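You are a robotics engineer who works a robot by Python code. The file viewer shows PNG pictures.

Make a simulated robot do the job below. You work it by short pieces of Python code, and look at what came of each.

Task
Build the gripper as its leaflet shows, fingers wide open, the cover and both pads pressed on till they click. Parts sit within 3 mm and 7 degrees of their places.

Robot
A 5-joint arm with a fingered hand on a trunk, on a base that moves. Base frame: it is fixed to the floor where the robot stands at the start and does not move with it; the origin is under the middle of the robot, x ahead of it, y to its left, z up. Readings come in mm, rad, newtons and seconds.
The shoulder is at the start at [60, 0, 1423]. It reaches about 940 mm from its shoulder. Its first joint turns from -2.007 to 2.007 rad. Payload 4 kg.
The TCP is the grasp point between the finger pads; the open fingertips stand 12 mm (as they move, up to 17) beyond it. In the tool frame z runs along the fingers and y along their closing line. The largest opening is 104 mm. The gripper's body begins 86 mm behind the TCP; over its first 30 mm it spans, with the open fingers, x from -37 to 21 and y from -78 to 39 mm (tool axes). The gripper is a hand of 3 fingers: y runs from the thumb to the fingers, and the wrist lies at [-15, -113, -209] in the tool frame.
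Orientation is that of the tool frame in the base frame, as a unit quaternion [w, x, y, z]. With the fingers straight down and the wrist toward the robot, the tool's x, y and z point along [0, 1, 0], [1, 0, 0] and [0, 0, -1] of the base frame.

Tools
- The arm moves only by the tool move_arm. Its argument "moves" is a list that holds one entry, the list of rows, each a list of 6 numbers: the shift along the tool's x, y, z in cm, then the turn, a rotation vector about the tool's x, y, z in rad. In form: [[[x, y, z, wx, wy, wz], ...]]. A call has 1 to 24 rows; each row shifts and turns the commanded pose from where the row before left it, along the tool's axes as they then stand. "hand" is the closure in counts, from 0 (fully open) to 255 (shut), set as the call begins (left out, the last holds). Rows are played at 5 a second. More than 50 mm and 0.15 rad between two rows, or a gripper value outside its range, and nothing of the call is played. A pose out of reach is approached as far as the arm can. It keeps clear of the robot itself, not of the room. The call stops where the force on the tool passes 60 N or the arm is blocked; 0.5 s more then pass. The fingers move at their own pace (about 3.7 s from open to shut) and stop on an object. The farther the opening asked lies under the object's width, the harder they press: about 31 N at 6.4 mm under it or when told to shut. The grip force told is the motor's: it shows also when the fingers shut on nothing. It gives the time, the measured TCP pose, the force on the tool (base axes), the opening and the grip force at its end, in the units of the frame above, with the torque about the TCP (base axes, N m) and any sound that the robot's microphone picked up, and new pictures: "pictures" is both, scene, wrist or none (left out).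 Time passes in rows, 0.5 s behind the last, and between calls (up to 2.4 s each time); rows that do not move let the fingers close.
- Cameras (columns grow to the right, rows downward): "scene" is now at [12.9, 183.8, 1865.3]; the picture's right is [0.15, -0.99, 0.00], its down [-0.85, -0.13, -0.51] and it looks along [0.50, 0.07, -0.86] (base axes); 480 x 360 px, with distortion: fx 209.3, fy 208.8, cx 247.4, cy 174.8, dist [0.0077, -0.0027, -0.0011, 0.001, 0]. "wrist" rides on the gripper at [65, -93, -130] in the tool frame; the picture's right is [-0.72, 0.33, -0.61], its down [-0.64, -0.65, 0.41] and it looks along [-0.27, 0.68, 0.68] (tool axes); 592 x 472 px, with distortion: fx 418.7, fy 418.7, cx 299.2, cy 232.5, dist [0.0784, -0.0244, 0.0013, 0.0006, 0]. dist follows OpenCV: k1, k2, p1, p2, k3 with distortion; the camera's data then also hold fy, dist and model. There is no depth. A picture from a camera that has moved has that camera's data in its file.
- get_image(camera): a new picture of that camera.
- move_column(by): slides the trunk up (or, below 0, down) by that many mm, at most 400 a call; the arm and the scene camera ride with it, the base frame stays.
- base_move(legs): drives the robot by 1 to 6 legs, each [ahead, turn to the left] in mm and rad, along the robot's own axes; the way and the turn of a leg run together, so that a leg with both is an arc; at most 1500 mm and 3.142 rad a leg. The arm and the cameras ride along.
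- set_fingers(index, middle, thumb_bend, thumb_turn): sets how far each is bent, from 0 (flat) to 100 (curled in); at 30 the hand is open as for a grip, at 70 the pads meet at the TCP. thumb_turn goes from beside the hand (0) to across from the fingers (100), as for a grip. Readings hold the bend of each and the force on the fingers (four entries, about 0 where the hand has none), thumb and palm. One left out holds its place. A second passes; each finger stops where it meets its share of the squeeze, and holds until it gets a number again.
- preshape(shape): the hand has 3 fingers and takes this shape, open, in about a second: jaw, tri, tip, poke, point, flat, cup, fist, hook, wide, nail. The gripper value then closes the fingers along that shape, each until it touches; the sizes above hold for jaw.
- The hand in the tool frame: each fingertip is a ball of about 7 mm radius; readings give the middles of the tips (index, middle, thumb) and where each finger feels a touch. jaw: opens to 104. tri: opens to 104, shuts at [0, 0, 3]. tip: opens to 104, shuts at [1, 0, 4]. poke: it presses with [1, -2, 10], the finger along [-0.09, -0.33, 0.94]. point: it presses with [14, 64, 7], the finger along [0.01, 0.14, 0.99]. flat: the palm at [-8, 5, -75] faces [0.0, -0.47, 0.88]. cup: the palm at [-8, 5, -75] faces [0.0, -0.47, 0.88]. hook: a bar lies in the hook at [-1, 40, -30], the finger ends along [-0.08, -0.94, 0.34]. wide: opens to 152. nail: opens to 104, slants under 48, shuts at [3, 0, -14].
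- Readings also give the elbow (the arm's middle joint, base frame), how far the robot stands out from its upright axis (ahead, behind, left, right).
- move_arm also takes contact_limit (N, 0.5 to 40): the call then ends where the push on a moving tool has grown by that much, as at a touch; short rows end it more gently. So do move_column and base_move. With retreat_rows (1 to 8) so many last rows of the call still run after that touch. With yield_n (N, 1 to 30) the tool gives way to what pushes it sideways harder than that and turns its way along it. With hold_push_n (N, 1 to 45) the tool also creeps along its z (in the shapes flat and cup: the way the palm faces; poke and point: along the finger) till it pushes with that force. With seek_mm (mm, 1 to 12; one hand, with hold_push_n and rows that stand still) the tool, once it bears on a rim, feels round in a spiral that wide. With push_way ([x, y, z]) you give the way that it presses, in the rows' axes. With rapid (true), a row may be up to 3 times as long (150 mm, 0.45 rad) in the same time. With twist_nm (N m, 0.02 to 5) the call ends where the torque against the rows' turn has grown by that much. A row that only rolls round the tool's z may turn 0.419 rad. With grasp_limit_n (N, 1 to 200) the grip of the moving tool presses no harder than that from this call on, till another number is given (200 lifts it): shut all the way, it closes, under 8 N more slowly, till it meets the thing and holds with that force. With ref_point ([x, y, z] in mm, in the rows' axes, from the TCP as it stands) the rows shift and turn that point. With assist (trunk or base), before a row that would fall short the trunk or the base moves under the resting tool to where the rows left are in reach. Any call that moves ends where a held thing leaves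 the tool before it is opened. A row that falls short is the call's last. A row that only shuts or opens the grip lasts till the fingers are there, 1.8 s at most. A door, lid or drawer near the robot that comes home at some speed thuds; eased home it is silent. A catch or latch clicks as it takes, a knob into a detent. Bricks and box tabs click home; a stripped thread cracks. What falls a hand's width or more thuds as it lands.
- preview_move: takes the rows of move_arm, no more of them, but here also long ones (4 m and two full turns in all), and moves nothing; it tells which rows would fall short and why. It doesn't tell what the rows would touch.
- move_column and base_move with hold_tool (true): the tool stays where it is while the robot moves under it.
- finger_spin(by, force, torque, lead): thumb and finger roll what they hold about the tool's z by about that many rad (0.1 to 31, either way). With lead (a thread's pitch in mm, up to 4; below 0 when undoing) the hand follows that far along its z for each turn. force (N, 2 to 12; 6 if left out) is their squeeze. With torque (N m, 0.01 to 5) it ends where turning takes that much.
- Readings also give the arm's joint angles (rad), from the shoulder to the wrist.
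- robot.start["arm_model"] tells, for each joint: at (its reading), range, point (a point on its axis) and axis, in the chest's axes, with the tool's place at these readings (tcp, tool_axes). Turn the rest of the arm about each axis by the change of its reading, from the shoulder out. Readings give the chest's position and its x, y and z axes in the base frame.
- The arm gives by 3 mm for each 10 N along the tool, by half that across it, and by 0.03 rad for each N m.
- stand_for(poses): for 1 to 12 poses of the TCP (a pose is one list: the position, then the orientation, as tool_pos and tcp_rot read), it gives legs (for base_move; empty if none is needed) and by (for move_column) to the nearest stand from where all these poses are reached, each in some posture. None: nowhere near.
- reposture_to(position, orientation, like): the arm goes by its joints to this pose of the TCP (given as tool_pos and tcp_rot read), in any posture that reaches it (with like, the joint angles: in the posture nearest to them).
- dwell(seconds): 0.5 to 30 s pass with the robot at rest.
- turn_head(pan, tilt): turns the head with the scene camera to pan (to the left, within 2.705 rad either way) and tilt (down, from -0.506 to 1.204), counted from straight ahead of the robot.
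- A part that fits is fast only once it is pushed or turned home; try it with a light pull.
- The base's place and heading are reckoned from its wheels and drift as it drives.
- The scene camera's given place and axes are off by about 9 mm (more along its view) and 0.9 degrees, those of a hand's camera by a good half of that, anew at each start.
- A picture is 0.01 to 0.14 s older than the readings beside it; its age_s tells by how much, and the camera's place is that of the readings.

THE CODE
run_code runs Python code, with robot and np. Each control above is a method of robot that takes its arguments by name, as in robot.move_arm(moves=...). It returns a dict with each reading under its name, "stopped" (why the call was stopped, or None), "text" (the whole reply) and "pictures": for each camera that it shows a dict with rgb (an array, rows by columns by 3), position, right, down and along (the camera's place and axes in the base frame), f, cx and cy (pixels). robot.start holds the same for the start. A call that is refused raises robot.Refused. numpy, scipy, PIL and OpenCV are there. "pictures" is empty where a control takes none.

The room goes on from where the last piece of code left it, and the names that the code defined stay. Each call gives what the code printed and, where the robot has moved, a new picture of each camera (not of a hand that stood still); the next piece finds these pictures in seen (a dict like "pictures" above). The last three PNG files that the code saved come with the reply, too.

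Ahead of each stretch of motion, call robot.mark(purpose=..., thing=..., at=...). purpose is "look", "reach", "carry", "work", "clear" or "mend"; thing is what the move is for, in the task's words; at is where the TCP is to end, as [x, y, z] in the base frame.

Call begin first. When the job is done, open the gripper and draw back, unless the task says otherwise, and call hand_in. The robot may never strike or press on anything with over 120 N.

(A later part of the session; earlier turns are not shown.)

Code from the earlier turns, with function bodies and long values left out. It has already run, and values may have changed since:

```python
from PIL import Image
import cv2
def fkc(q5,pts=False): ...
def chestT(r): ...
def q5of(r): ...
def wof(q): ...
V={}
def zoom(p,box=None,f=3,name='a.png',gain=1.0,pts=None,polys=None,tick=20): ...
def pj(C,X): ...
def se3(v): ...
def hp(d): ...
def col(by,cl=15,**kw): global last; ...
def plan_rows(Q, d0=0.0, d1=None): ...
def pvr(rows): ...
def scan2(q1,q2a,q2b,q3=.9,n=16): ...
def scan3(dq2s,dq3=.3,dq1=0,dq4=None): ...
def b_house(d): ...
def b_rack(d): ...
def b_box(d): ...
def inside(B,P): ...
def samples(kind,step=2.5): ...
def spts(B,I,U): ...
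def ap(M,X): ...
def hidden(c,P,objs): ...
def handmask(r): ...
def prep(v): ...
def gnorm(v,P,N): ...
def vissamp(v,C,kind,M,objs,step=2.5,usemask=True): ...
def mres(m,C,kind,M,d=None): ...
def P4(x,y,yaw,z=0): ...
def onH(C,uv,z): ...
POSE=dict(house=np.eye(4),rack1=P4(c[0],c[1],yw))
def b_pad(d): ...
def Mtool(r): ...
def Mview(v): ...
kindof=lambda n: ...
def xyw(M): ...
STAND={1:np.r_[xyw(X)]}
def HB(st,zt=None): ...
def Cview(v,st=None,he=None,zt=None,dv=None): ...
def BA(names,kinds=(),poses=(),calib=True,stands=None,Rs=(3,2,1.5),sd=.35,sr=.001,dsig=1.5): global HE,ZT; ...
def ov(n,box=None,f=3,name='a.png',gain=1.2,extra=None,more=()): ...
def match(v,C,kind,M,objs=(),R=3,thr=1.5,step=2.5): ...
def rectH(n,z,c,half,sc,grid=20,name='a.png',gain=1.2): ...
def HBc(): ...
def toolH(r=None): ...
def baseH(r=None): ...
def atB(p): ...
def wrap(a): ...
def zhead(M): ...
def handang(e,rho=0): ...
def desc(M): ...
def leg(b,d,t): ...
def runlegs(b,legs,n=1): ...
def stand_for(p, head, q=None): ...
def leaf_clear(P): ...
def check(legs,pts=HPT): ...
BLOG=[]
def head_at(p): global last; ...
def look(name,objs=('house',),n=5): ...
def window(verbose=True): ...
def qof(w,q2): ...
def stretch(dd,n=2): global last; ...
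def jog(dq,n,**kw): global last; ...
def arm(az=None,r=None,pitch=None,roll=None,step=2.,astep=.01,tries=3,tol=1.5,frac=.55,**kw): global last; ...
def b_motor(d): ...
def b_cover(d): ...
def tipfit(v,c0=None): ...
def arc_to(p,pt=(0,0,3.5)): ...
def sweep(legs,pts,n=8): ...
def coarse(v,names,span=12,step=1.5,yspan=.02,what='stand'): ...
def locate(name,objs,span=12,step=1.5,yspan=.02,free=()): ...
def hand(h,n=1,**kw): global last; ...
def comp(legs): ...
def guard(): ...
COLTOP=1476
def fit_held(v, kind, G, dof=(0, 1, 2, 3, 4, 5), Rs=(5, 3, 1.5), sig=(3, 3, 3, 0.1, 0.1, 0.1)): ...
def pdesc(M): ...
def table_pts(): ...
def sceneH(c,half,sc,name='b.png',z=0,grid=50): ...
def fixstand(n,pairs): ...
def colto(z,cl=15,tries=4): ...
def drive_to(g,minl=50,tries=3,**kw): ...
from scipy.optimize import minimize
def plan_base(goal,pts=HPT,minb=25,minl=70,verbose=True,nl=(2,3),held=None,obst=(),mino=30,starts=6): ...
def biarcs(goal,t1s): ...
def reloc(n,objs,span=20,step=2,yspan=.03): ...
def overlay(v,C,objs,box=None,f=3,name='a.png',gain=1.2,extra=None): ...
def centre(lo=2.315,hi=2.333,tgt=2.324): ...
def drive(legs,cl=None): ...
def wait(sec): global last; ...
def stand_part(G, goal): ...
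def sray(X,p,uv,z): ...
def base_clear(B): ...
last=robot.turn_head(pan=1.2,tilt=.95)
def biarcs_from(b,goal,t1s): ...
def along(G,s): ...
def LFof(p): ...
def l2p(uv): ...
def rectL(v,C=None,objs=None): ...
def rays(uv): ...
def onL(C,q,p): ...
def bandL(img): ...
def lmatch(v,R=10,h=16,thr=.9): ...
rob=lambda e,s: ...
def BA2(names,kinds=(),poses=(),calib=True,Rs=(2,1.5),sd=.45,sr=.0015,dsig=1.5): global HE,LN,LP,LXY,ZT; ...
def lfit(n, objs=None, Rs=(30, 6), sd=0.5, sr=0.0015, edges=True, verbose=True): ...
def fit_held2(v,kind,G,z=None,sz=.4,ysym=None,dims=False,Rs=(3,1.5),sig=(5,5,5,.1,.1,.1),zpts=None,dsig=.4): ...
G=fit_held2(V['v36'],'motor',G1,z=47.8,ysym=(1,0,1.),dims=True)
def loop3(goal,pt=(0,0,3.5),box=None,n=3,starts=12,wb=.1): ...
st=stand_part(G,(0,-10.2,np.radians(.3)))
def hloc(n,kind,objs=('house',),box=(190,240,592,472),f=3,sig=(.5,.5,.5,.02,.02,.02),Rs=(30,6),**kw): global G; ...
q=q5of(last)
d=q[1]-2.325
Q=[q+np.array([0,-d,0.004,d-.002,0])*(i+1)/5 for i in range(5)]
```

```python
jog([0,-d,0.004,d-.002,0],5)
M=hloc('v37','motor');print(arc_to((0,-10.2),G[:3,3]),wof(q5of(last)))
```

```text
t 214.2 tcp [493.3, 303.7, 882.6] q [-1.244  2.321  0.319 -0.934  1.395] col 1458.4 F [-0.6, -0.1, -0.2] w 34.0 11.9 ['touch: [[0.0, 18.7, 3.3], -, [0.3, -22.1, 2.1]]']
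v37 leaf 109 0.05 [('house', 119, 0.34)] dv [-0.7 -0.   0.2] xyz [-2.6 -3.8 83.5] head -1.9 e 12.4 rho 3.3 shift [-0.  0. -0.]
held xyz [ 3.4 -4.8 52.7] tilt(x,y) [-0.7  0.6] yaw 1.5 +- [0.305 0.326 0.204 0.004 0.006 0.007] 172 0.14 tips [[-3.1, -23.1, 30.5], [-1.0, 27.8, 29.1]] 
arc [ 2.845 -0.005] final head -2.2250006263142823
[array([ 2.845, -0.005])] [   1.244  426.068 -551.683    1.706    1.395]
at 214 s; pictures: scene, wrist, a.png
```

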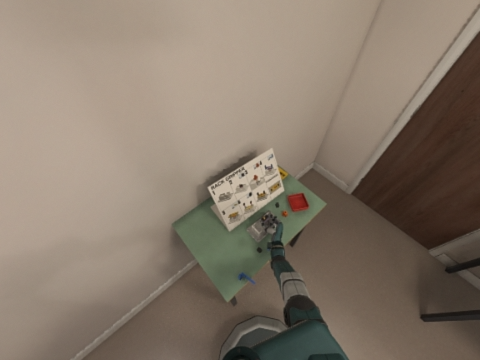

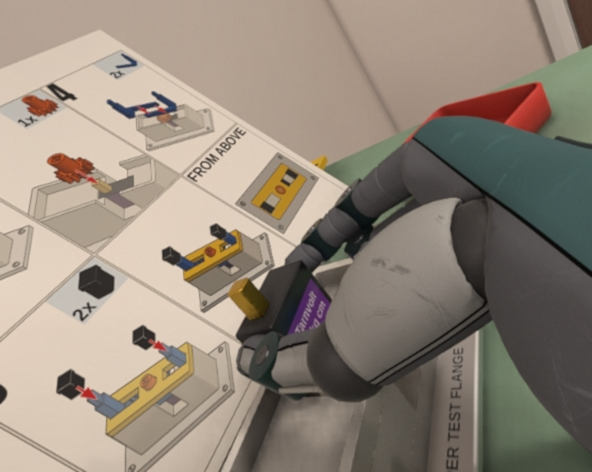

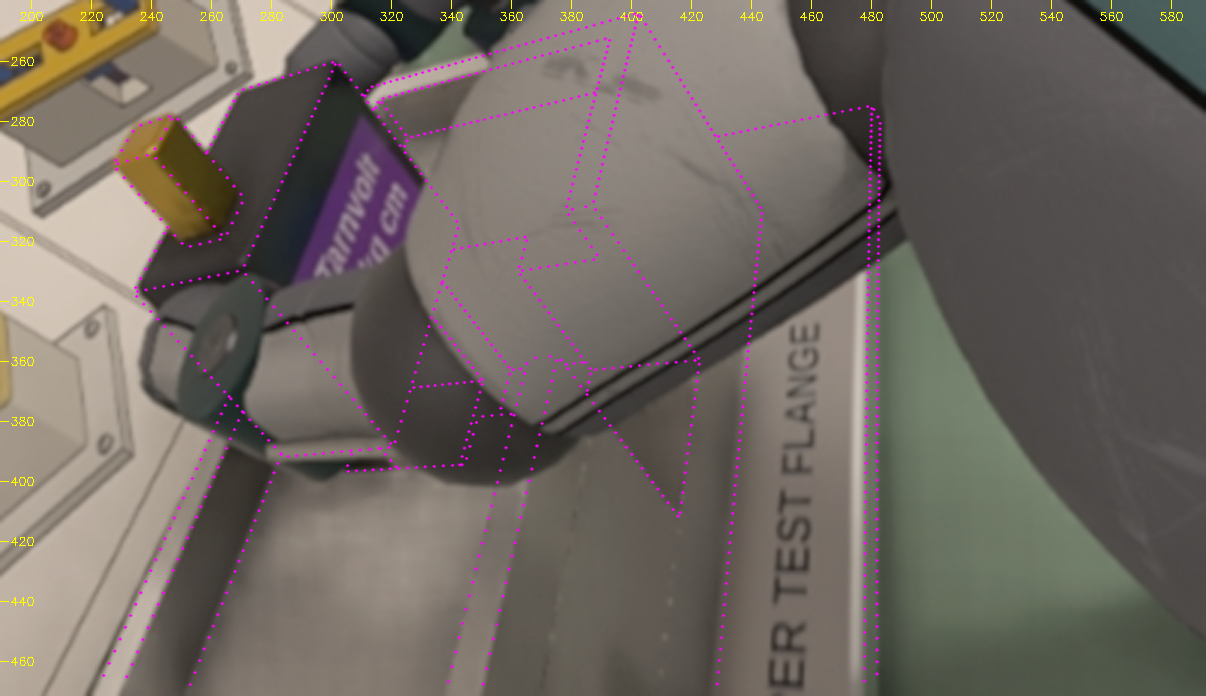

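```python
def baseV(n):
    v=V[n];r=v['r'];x,y,h=r['robot x, y, heading'];C=chestT(r);return HB(STAND[v['st']])@P4(x,y,np.arctan2(C[1,0],C[0,0]))
def mv(a,b): 
    oa,ob=[P4(*V[n]['r']['robot x, y, heading'][:2],np.arctan2(chestT(V[n]['r'])[1,0],chestT(V[n]['r'])[0,0])) for n in (a,b)]
    print('real',(xyw(np.linalg.inv(baseV(a))@baseV(b))*[1,1,1000]).round(1),'odom',(xyw(np.linalg.inv(oa)@ob)*[1,1,1000]).round(1),'cmd',(BLOG[-1][1]*[1,1000]).round(1).tolist())
mv('v35','v36')
L=arc_to((0,-10.2),G[:3,3]);print(L[0]*[1,1000])
drive(L,4)
M=hloc('v38','motor');mv('v37','v38');print(arc_to((0,-10.2),G[:3,3]))
```

```text
real [-8.6 -5.  32.6] odom [-7.5 -2.8 31.1] cmd [[-10.1, 32.0]]
arc [ 2.845 -0.005] final head -2.2250006263142823
[ 2.845 -5.295]
t 215.3 tcp [493.4, 298.1, 882.6] q [-1.244  2.321  0.321 -0.934  1.395] col 1457.3 F [0.1, -0.3, -0.6] w 34.0 11.5 ['touch: [[-0.1, 19.0, 4.6], -, [0.3, -22.0, 2.7]]']
  base want [-513.851  444.912   -1.947] odom [-515.969  442.093   -1.947] xyz [-6.7 -8.6 82.1] head -2.2 e 12.4 rho 3.2
v38 leaf 108 0.06 [('house', 136, 0.32)] dv [ 1.5  0.1 -0.3] xyz [-5.9 -9.9 83.7] head -2.2 e 12.4 rho 3.3 shift [ 0.8 -1.3  0.2]
held xyz [  0.1 -11.   52.9] tilt(x,y) [-0.7  0.6] yaw 1.1 +- [0.305 0.322 0.203 0.004 0.005 0.007] 175 0.13 tips [[-3.1, -23.1, 30.5], [-1.1, 27.8, 29.2]] 
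real [ 7.3  0.2 -5.3] odom [ 6.2 -1.  -5.5] cmd [[2.8, -5.3]]
arc [-1.72  -0.002] final head -2.3180955930229774
[array([-1.72 , -0.002])]
at 215 s; pictures: scene, wrist, a.png
```

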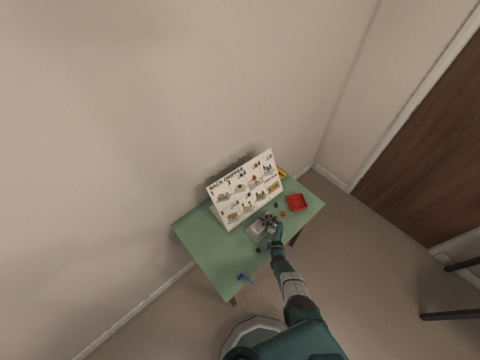

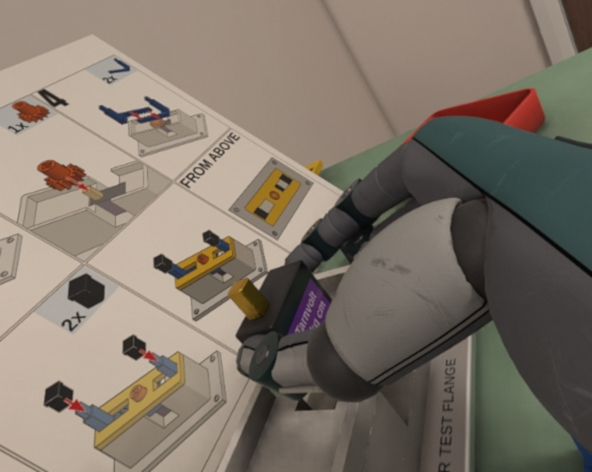

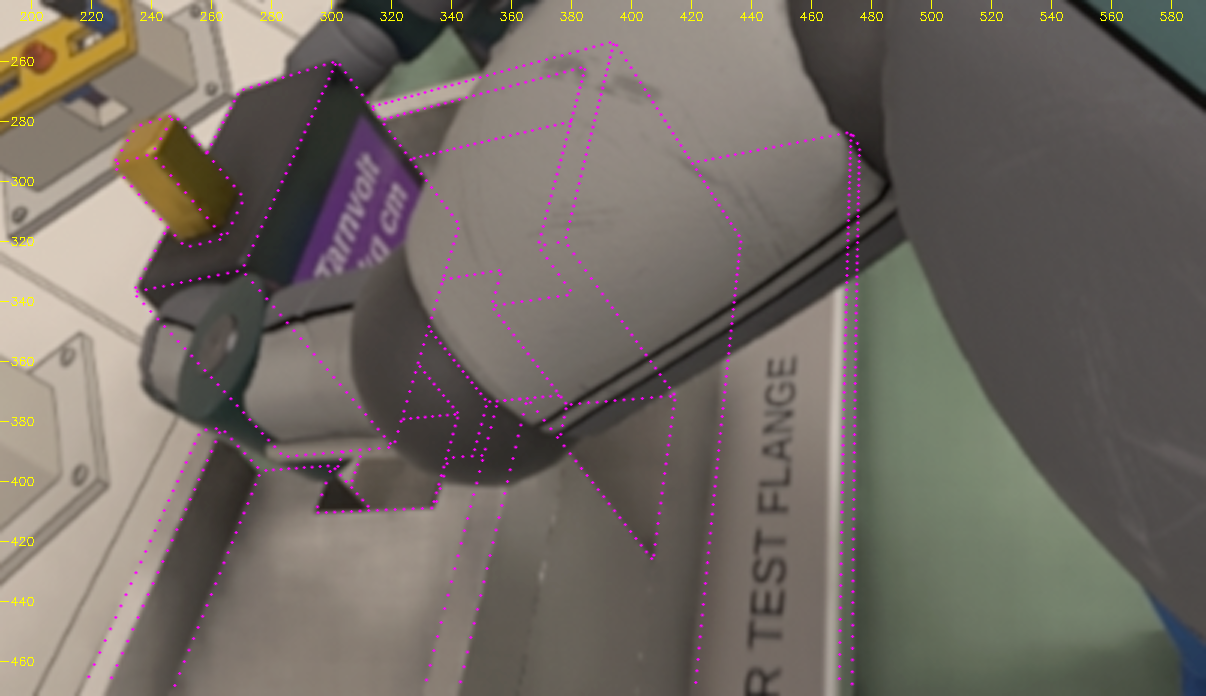

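```python
robot.mark(purpose='carry',thing='motor',at=atB([-6,-10,66]))
col(-17,2)
M=hloc('v39','motor',sig=(1,1,1,.05,.05,.05));print(last['finger forces'])
```

```text
t 216.8 tcp [493.7, 297.7, 873.4] q [-1.246  2.321  0.316 -0.93   1.395] col 1448.3 F [-0.7, 0.6, 0.2] w 34.1 11.7 ['touch: [[0.8, 18.1, 3.8], -, [0.5, -21.9, 3.3]]', 'stopped: the force on the tool changed by as much as was asked; the commanded pose is now the measured one']
v39 leaf 105 0.05 [('house', 108, 0.32)] dv [ 0.1  0.  -0. ] xyz [-4.8 -9.7 74.5] head -2.2 e 12.3 rho 3.3 shift [-0.7 -0.  -1.5]
held xyz [  1.8 -10.2  44.2] tilt(x,y) [-1.4  0.2] yaw 0.4 +- [0.483 0.517 0.307 0.004 0.006 0.008] 165 0.13 tips [[-2.7, -21.7, 31.3], [-1.4, 27.0, 29.8]] 
[11.8, 0.0, 0.0, 0.0, 11.6, 0.0]
at 217 s; pictures: scene, wrist, a.png
```

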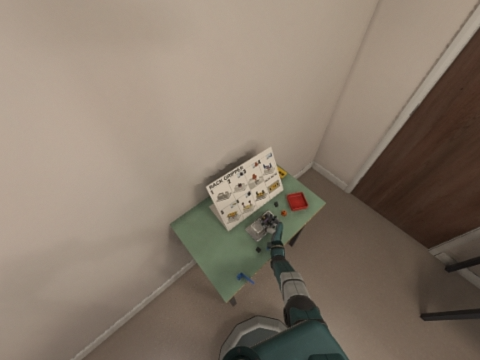

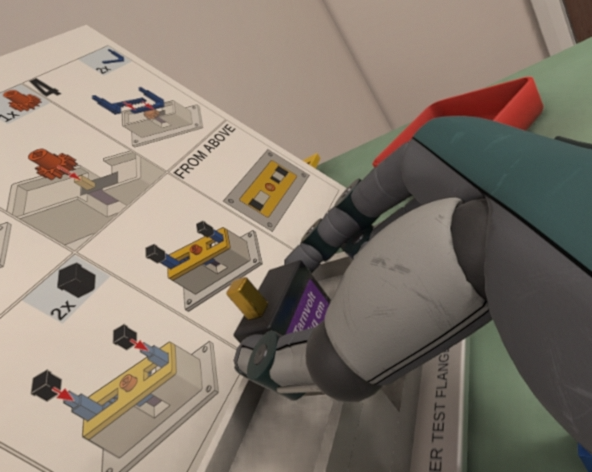

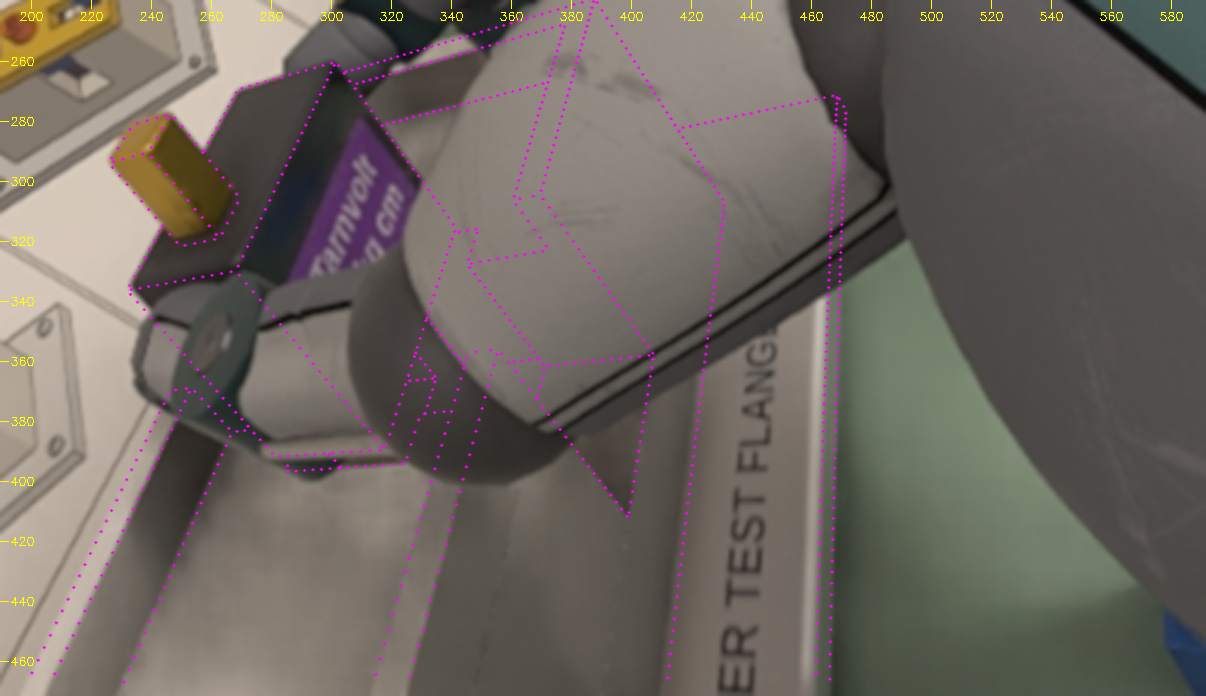

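```python
last=robot.dwell(seconds=.5);print(last['mean force'],last['wrist_torque'],last['fingertips'],last['chest position'],q5of(last))
M=hloc('v39','motor',sig=(1,1,1,.05,.05,.05))
```

```text
[-0.13, 0.12, 0.64] [-0.01, -0.01, 0.01] [[0.6, 22.0, 4.1], [-8.1, -1.9, -58.6], [1.6, -26.7, 3.0]] [-162.4, 479.6, 1448.3] [-1.246  2.323  0.314 -0.93   1.395]
v39 leaf 104 0.05 [('house', 113, 0.35)] dv [ 0.3  0.  -0.1] xyz [-5.1 -9.4 74.4] head -2.2 e 12.3 rho 3.3 shift [ 0.2 -0.2  0. ]
held xyz [ 1.4 -9.9 44.2] tilt(x,y) [-1.5  0.3] yaw 0.3 +- [0.479 0.509 0.306 0.004 0.006 0.008] 161 0.13 tips [[-2.6, -21.8, 31.1], [-1.3, 26.9, 29.8]]
at 217 s; pictures: scene, wrist, a.png
```

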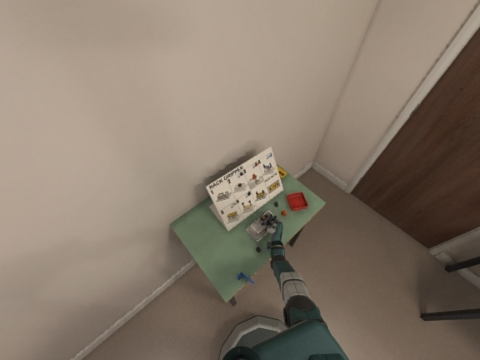

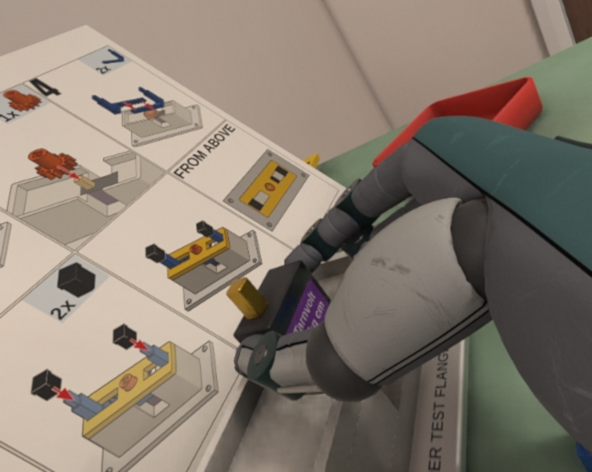

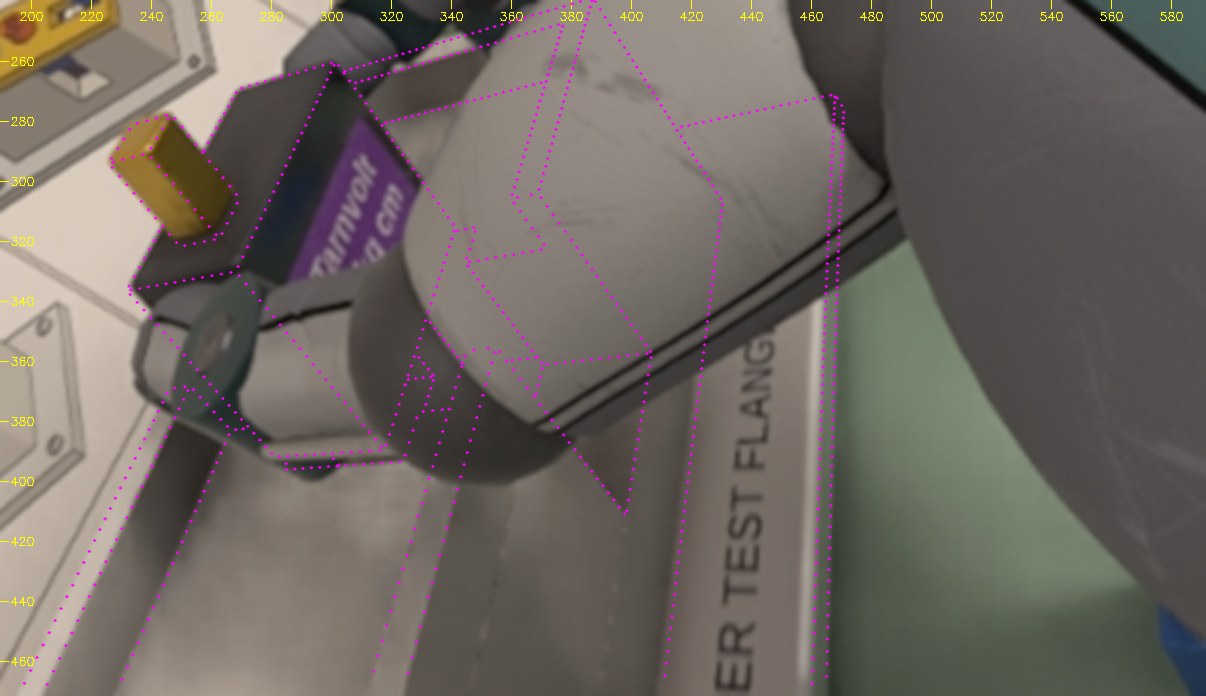

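```python
def nudge(dx,dy,n=2,**kw):
    # small level shift of the hand (H frame) by shoulder joints; height follows the reach
    q=q5of(last);X=HBc()@chestT(last);f=lambda d:(X@fkc(q+d))[:3,3]
    A=np.array([[1,0,0,0,0],[0,1,0,-1,0]],float);J=np.array([(f(a*1e-4)-f(a*0))/1e-4 for a in A]).T
    c=np.linalg.solve(J[:2],[dx,dy]);print('nudge',c.round(4),'dz %.1f'%(J[2]@c));return jog(c@A,n,**kw)
G=along(G,1.5)
colto(last['chest position'][2]+4)
Mp=toolH()@G;print(pdesc(Mp))
nudge(-Mp[0,3],-10.2-Mp[1,3])
M=hloc('v40','motor',sig=(.3,.3,.3,.05,.05,.05))
```

```text
t 218.2 tcp [493.4, 297.1, 877.2] q [-1.246  2.316  0.326 -0.935  1.395] col 1450.8 F [0.0, -0.6, -0.8] w 34.1 12.4 ['touch: [[0.9, 17.8, 4.8], -, [1.7, -21.9, 3.4]]']
xyz [  2.1 -10.7  46.1] tilt(x,y) [-1.6  0.2] yaw 0.3
nudge [0.002 0.004] dz -1.5
t 218.8 tcp [492.6, 297.9, 875.9] q [-1.244  2.328  0.307 -0.929  1.395] col 1450.8 F [-0.5, 0.0, -0.8] w 34.1 11.5 ['touch: [[0.8, 18.5, 4.0], -, [0.2, -22.0, 2.9]]']
v40 leaf 104 0.05 [('house', 126, 0.4)] dv [ 0.3  0.  -0.1] xyz [-6.6 -9.2 76.5] head -2.2 e 12.4 rho 3.3 shift [0.5 0.5 1.1]
held xyz [  0.9 -10.6  45.5] tilt(x,y) [-1.6  0.4] yaw -0.3 +- [0.217 0.225 0.152 0.004 0.006 0.007] 165 0.14 tips [[-3.2, -21.0, 31.8], [-2.4, 27.7, 30.6]]
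at 219 s; pictures: scene, wrist, a.png
```

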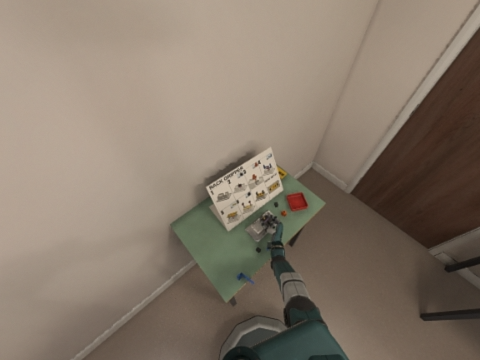

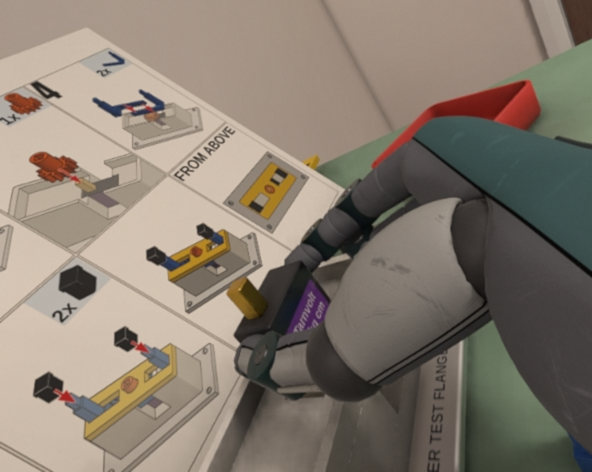

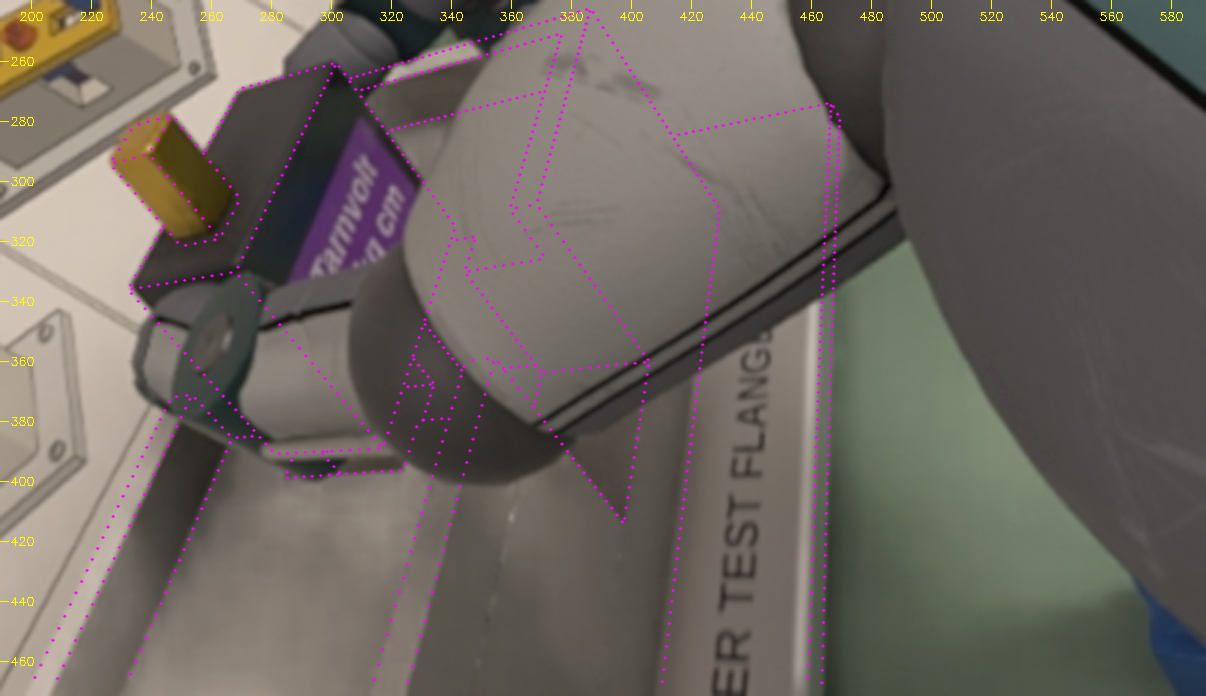

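```python
nudge(-1.3,.3)
M=hloc('v40','motor',sig=(.3,.3,.3,.05,.05,.05))
if abs(M[0,3])<.8 and abs(M[1,3]+10.2)<.8:
    col(-10,2.5);M=hloc('v41','motor',sig=(.5,.5,.5,.05,.05,.05));print(last['finger forces'])
```

```text
nudge [0.001 0.002] dz -0.9
t 219.6 tcp [490.8, 297.1, 875.7] q [-1.244  2.32   0.328 -0.941  1.395] col 1450.8 F [0.4, -0.3, -1.2] w 34.1 11.8 ['touch: [[1.7, 17.5, 3.6], -, [0.8, -22.6, 2.9]]']
v40 leaf 104 0.05 [('house', 113, 0.29)] dv [ 1.   0.1 -0.2] xyz [-7.7 -8.7 76. ] head -2.3 e 12.3 rho 3.3 shift [ 0.2 -0.5 -0.6]
held xyz [ -0.2 -10.1  45. ] tilt(x,y) [-1.6  0.6] yaw -0.3 +- [0.216 0.223 0.154 0.004 0.006 0.007] 172 0.15 tips [[-3.1, -21.0, 31.8], [-2.4, 27.7, 30.7]] 
t 220.7 tcp [490.8, 297.9, 873.0] q [-1.244  2.33   0.309 -0.934  1.393] col 1449.8 F [-0.4, -0.1, 2.1] w 34.2 12.6 ['touch: [[1.4, 18.2, 3.7], -, [0.1, -21.5, 2.9]]', 'stopped: the force on the tool changed by as much as was asked; the commanded pose is now the measured one']
v41 leaf 107 0.05 [('house', 125, 0.41)] dv [-0.3 -0.   0.1] xyz [-7.1 -8.6 73.7] head -2.2 e 12.3 rho 3.3 shift [-0.4  0.7  0.1]
held xyz [ -0.1 -10.5  43.1] tilt(x,y) [-1.8  2.6] yaw 0.1 +- [0.322 0.334 0.212 0.004 0.006 0.007] 171 0.17 tips [[-2.7, -21.1, 31.5], [-2.9, 26.7, 30.1]] 
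[11.4, 0.0, 0.0, 0.0, 11.4, 0.0]
at 221 s; pictures: scene, wrist, a.png
```

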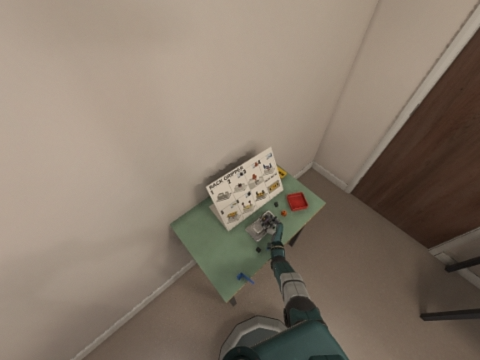

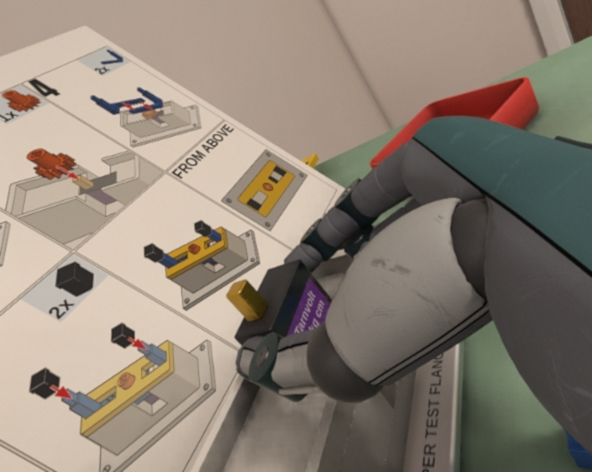

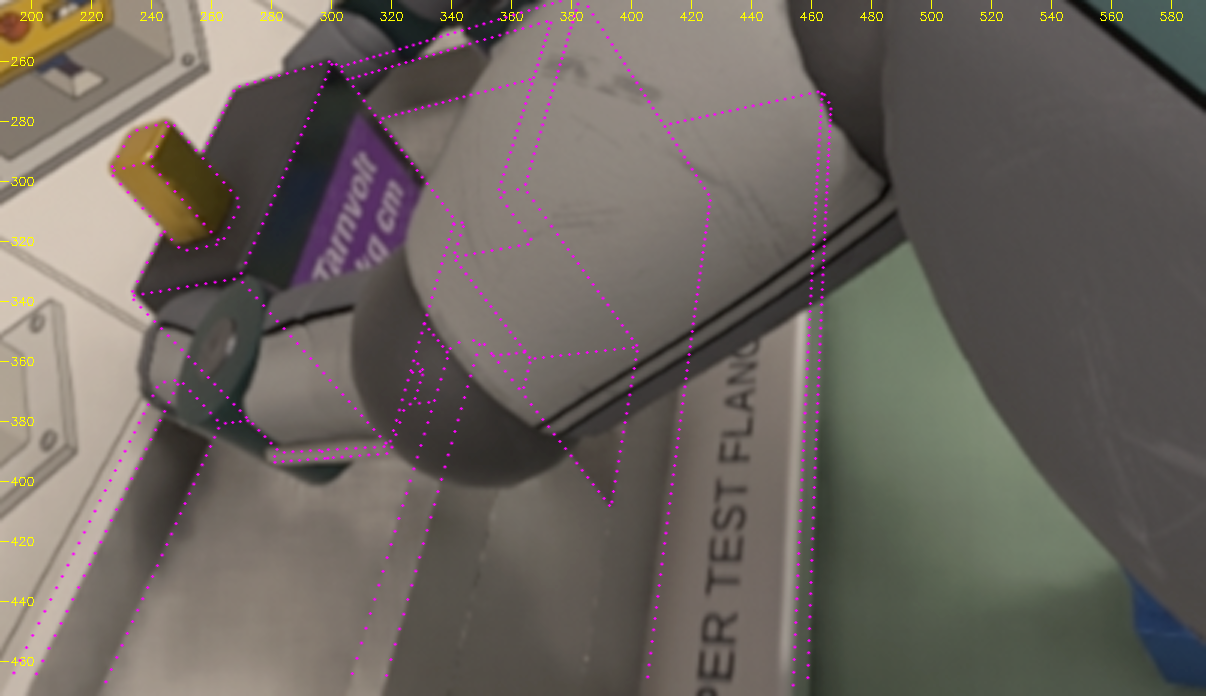

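```python
robot.mark(purpose='work',thing='motor',at=atB([-7,-7,66]))
nudge(-.3,1.9,3)
M=hloc('v41','motor',sig=(.5,.5,.5,.05,.05,.05));print(last['finger forces'],last['fingertips'])
```

```text
nudge [-0.002  0.003] dz -1.1
t 221.3 tcp [490.9, 298.1, 872.5] q [-1.246  2.318  0.335 -0.946  1.395] col 1449.7 F [-0.1, 1.2, -1.2] w 34.1 12.0 ['touch: [[-0.1, 18.6, 3.8], -, [-0.2, -22.4, 3.2]]']
v41 leaf 104 0.05 [('house', 111, 0.34)] dv [-0.1 -0.   0. ] xyz [-7.4 -7.2 73.1] head -2.2 e 12.4 rho 3.3 shift [-0.3 -0.1 -0.2]
held xyz [-0.8 -9.1 42.1] tilt(x,y) [-1.   2.4] yaw -0.0 +- [0.321 0.33  0.222 0.004 0.006 0.007] 164 0.14 tips [[-3.2, -21.1, 30.7], [-3.0, 26.8, 30.4]] 
[11.5, 0.0, 0.0, 0.0, 11.6, 0.0] [[0.1, 21.6, 3.8], [-8.1, -1.9, -58.6], [0.2, -26.3, 2.2]]
at 221 s; pictures: scene, wrist, a.png
```

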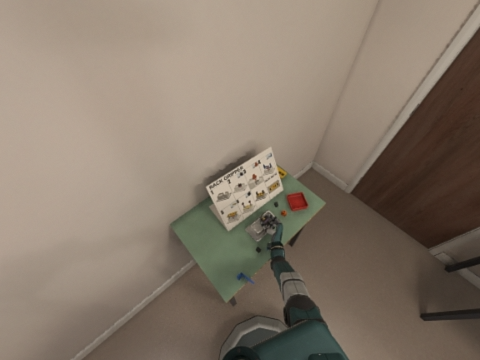

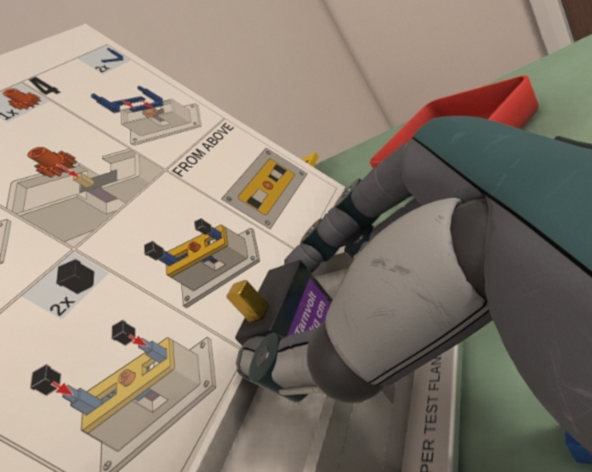

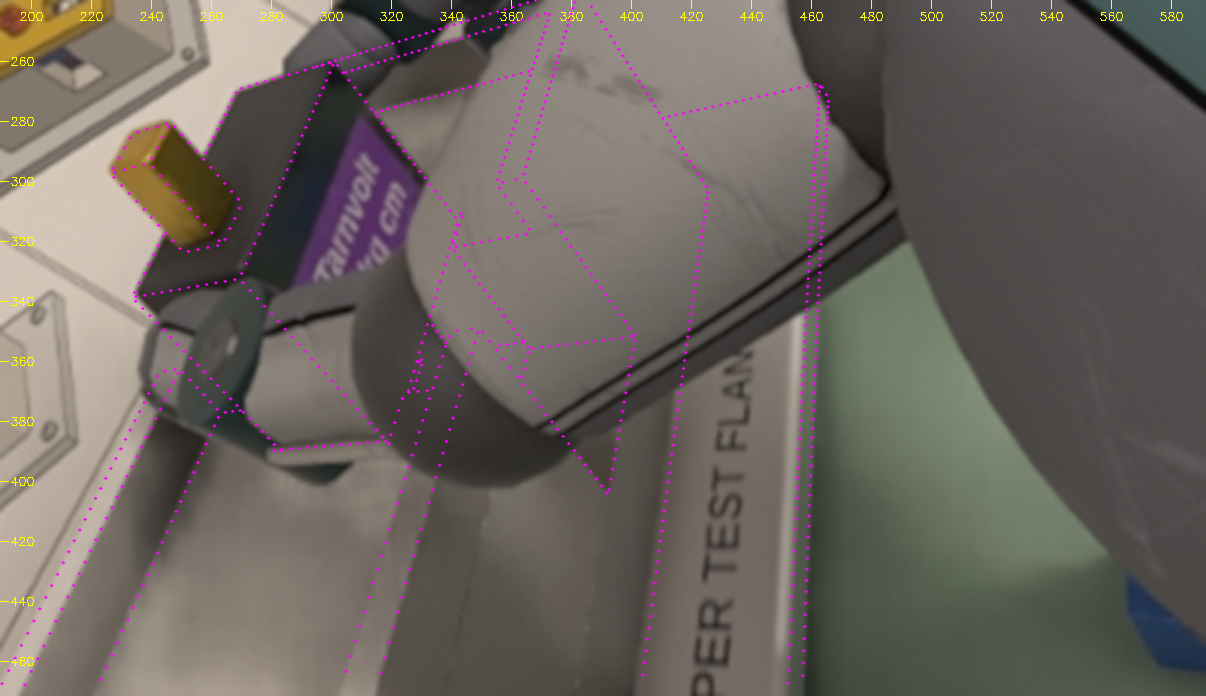

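```python
col(-9,3)
M=hloc('v42','motor',sig=(.5,.5,.5,.05,.05,.05));print(last['finger forces'],last['fingertips'])
```

```text
t 222.4 tcp [490.5, 298.2, 863.2] q [-1.246  2.321  0.33  -0.944  1.395] col 1440.5 F [0.0, 0.1, -0.6] w 34.1 12.2 ['touch: [[0.0, 17.2, 3.4], -, [0.4, -22.3, 3.0]]']
v42 leaf 106 0.06 [('house', 131, 0.3)] dv [ 0.7  0.  -0.2] xyz [-7.6 -7.1 64.6] head -2.2 e 12.3 rho 3.3 shift [ 0.9 -0.8 -0.4]
held xyz [-1.  -8.9 33.6] tilt(x,y) [-1.   2.2] yaw 0.3 +- [0.325 0.329 0.217 0.004 0.006 0.007] 167 0.14 tips [[-3.3, -21.1, 30.8], [-2.8, 26.8, 30.3]] 
[11.4, 0.0, 0.1, 0.0, 11.6, 0.0] [[0.1, 21.6, 3.8], [-8.1, -1.9, -58.6], [0.2, -26.3, 2.2]]
at 222 s; pictures: scene, wrist, a.png
```

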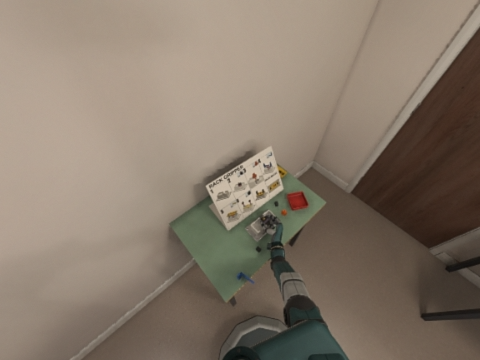

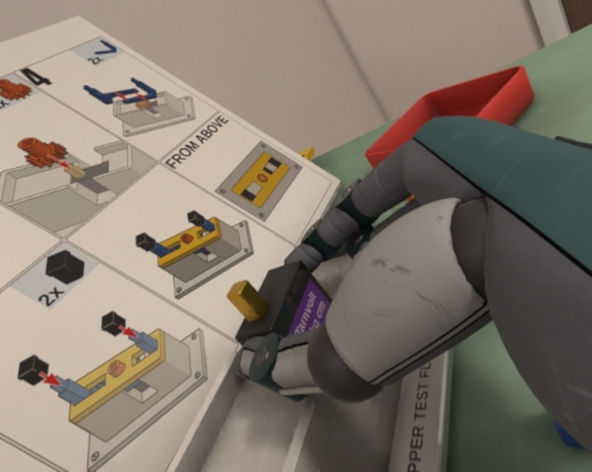

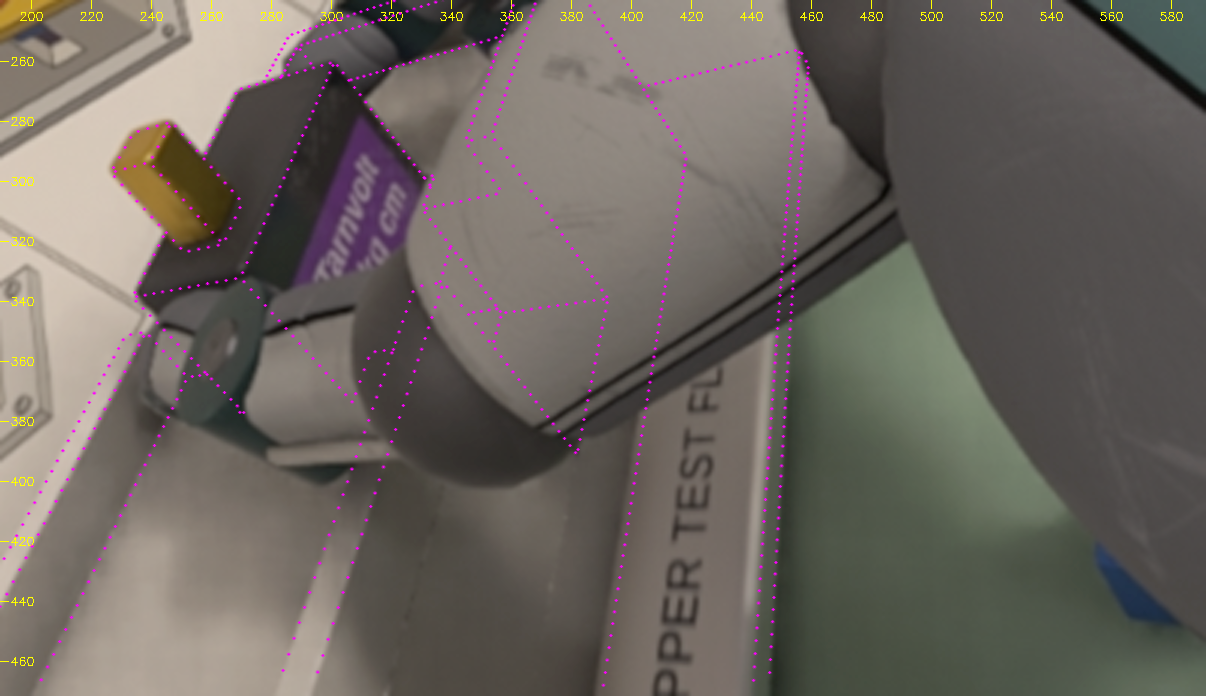

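```python
robot.mark(purpose='clear',thing='motor',at=atB([-7,-7,98]))
hand(125,2)
print([l for l in last['text'].split('\n') if 'sound' in l or 'heard' in l])
colto(COLTOP)
POSE['motor']=P4(0,-10,0,7.3)
v=look('v43',['house','motor']);lfit('v43');ov('v43',(190,240,592,472),3)
zoom(v['w'],(230,320,400,472),6,'b.png',1.5)
```

```text
t 223.6 tcp [490.5, 298.3, 863.4] q [-1.246  2.321  0.33  -0.944  1.395] col 1440.5 F [-0.5, 0.0, -0.3] w 53.7 0.1 ['mean force: [-0.12, -0.11, -0.17]']
   [[0.5, 33.6, 3.8], [-9.4, -3.2, -48.8], [0.6, -35.1, 3.1]] [0.0, 0.0, 0.0, 0.0, 0.0, 0.0]
[]
t 224.5 tcp [488.6, 299.9, 863.9] q [-1.246  2.314  0.344 -0.951  1.395] col 1441.0 F [0.5, -0.2, -0.3] w 53.8 0.1 []
t 227.2 tcp [489.2, 299.6, 898.6] q [-1.246  2.321  0.33  -0.944  1.395] col 1476.3 F [0.6, 0.4, 0.7] w 53.8 0.1 []
v43 leaf 111 0.05 [('house', 160, 0.25), ('motor', 3, 0.74)] dv [-0.4 -0.   0.1] xyz [-7.5 -6.6 99.3] head -2.1 e 12.3 rho 3.3 shift [-0.4  1.1  0.9]
at 227 s; pictures: scene, wrist, a.png, b.png
```

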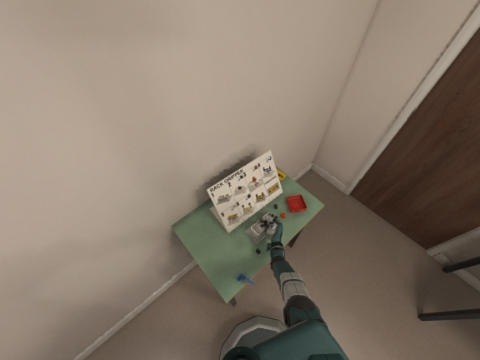

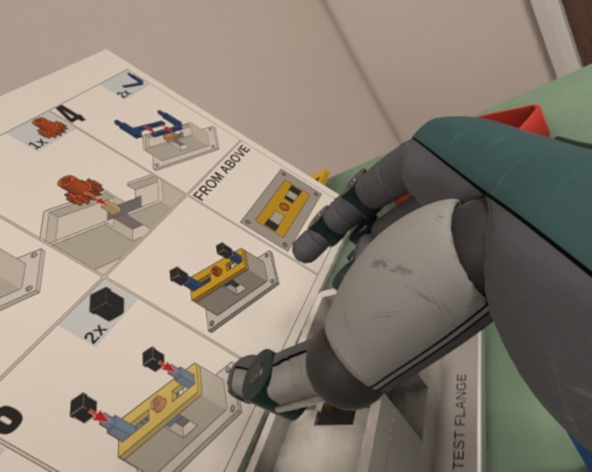

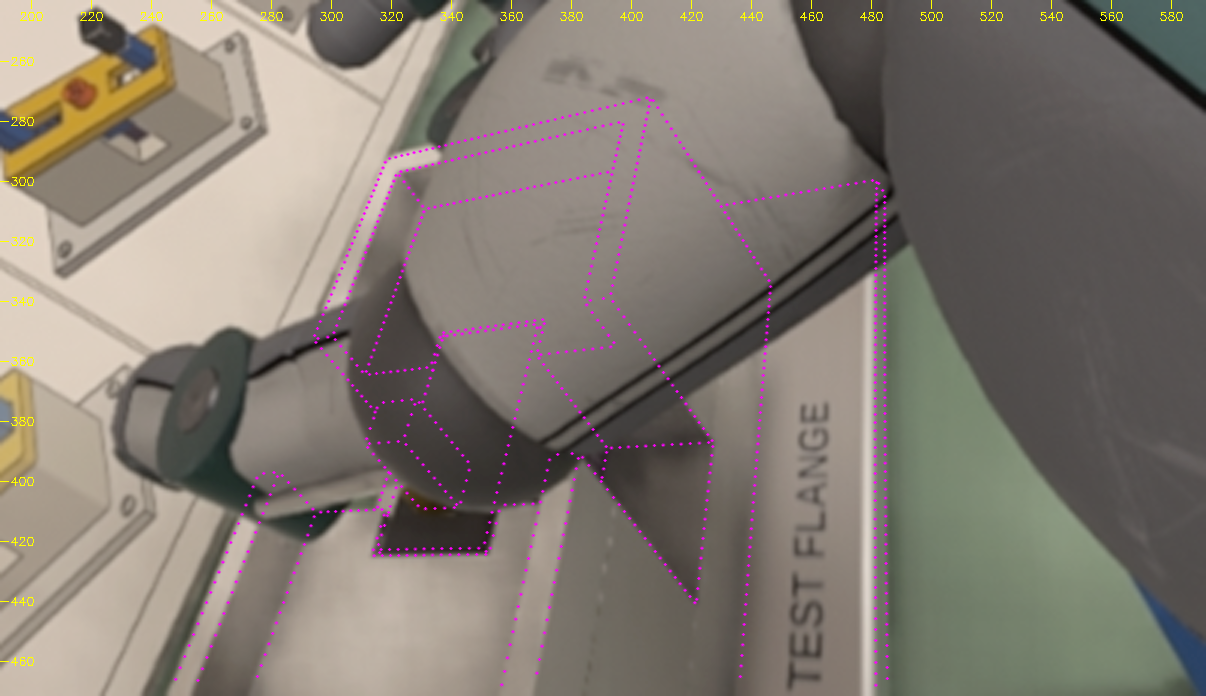

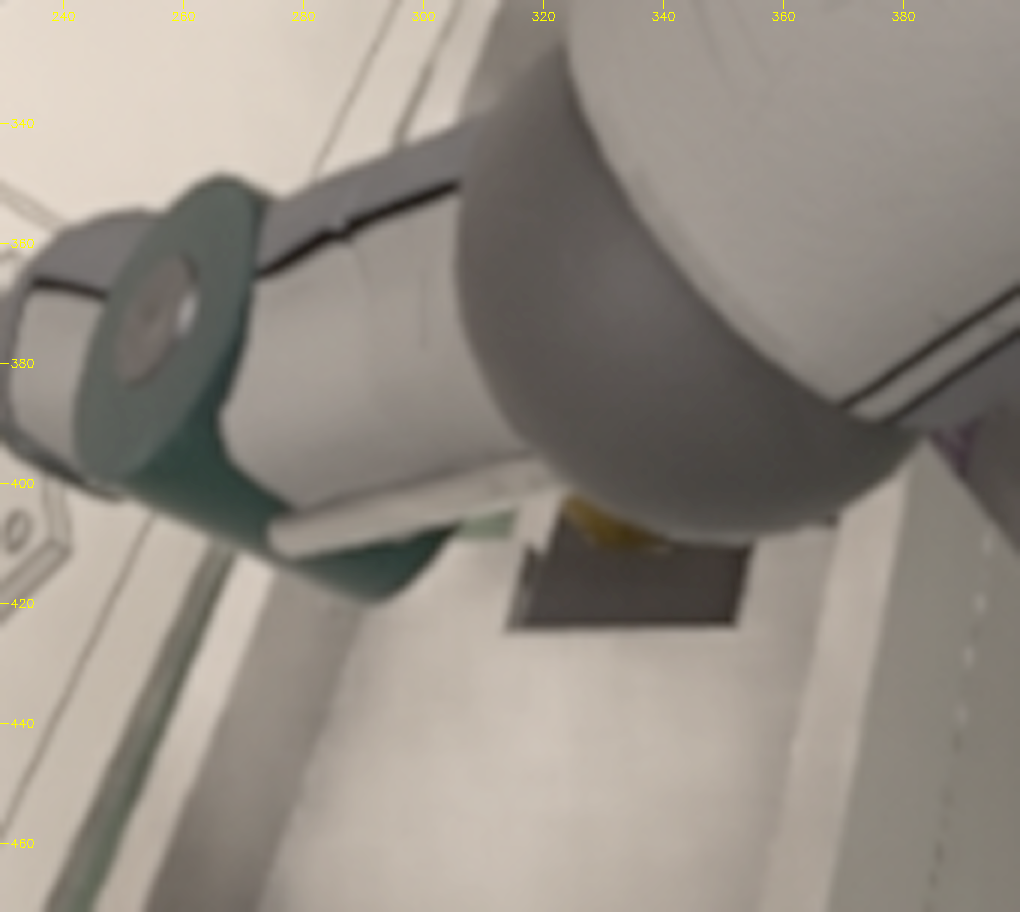

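```python
def crops(P,names,half=28,size=420,name='a.png',gain=1.4,pts=None,cols=4,rot=True):
    ims=[]
    for n in names:
        v=V[n];C=Cview(v);z=np.array(P,float)-C[:3,3];d=np.linalg.norm(z);z/=d
        if z@C[:3,2]<.6: continue
        u=pj(C,P)[0]
        if not(-10<u[0]<600 and -10<u[1]<480): continue
        x=np.cross(z,[0,0,1]);x/=np.linalg.norm(x);y=np.cross(z,x);s=np.linspace(-half,half,size)
        X=P+s[None,:,None]*x+s[:,None,None]*y;U=pj(C,X.reshape(-1,3)).reshape(size,size,2).astype(np.float32)
        im=np.clip(cv2.remap(v['w']['rgb'],U[...,0],U[...,1],cv2.INTER_CUBIC)*gain,0,255).astype(np.uint8)
        if pts is not None:
            Y=np.array(pts)-C[:3,3];a=(np.c_[Y@x,Y@y]/(Y@z)[:,None]*d+half)/(2*half)*(size-1)
            for p in a: cv2.circle(im,(int(round(p[0])),int(round(p[1]))),1,(0,255,255),-1)
        cv2.putText(im,'%s az%.0f el%.0f d%.0f'%(n,np.degrees(np.arctan2(z[1],z[0])),np.degrees(-np.arcsin(z[2])),d),(4,16),0,.55,(255,255,0),1);ims.append(im)
    while len(ims)%cols and len(ims)>cols: ims.append(ims[0]*0)
    Image.fromarray(np.vstack([np.hstack(ims[i:i+cols]) for i in range(0,len(ims),cols)])).save(name)
for n in ('v19','v21','v23'):
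    try: lfit(n,[],Rs=(60,6))
    except Exception as e: print(n,e)
crops([-33,-133,13],['v1','v3','v5','v7','v19','v21','v22','v23','v28','v29','v30','v32','v33','v34','v35'])
```

```text
v19 leaf 55 0.09 [] dv [ 0.6  0.  -0.1] xyz [  14.8 -145.9   88.9] head 11.1 e 12.3 rho 3.4 shift [-5.3  0.2 14.9]
v21 leaf 20 0.05 [] dv [-0. -0.  0.] xyz [-121.2 -122.6   96.6] head -10.6 e 12.2 rho 3.4 shift [-5.   1.8 32. ]
v23 leaf 34 0.04 [] dv [-0.4 -0.   0.1] xyz [ -98.5 -111.1   96.8] head -7.1 e 12.3 rho 3.4 shift [ 0.1 -0.7  0.6]
at 227 s; pictures: a.png
```

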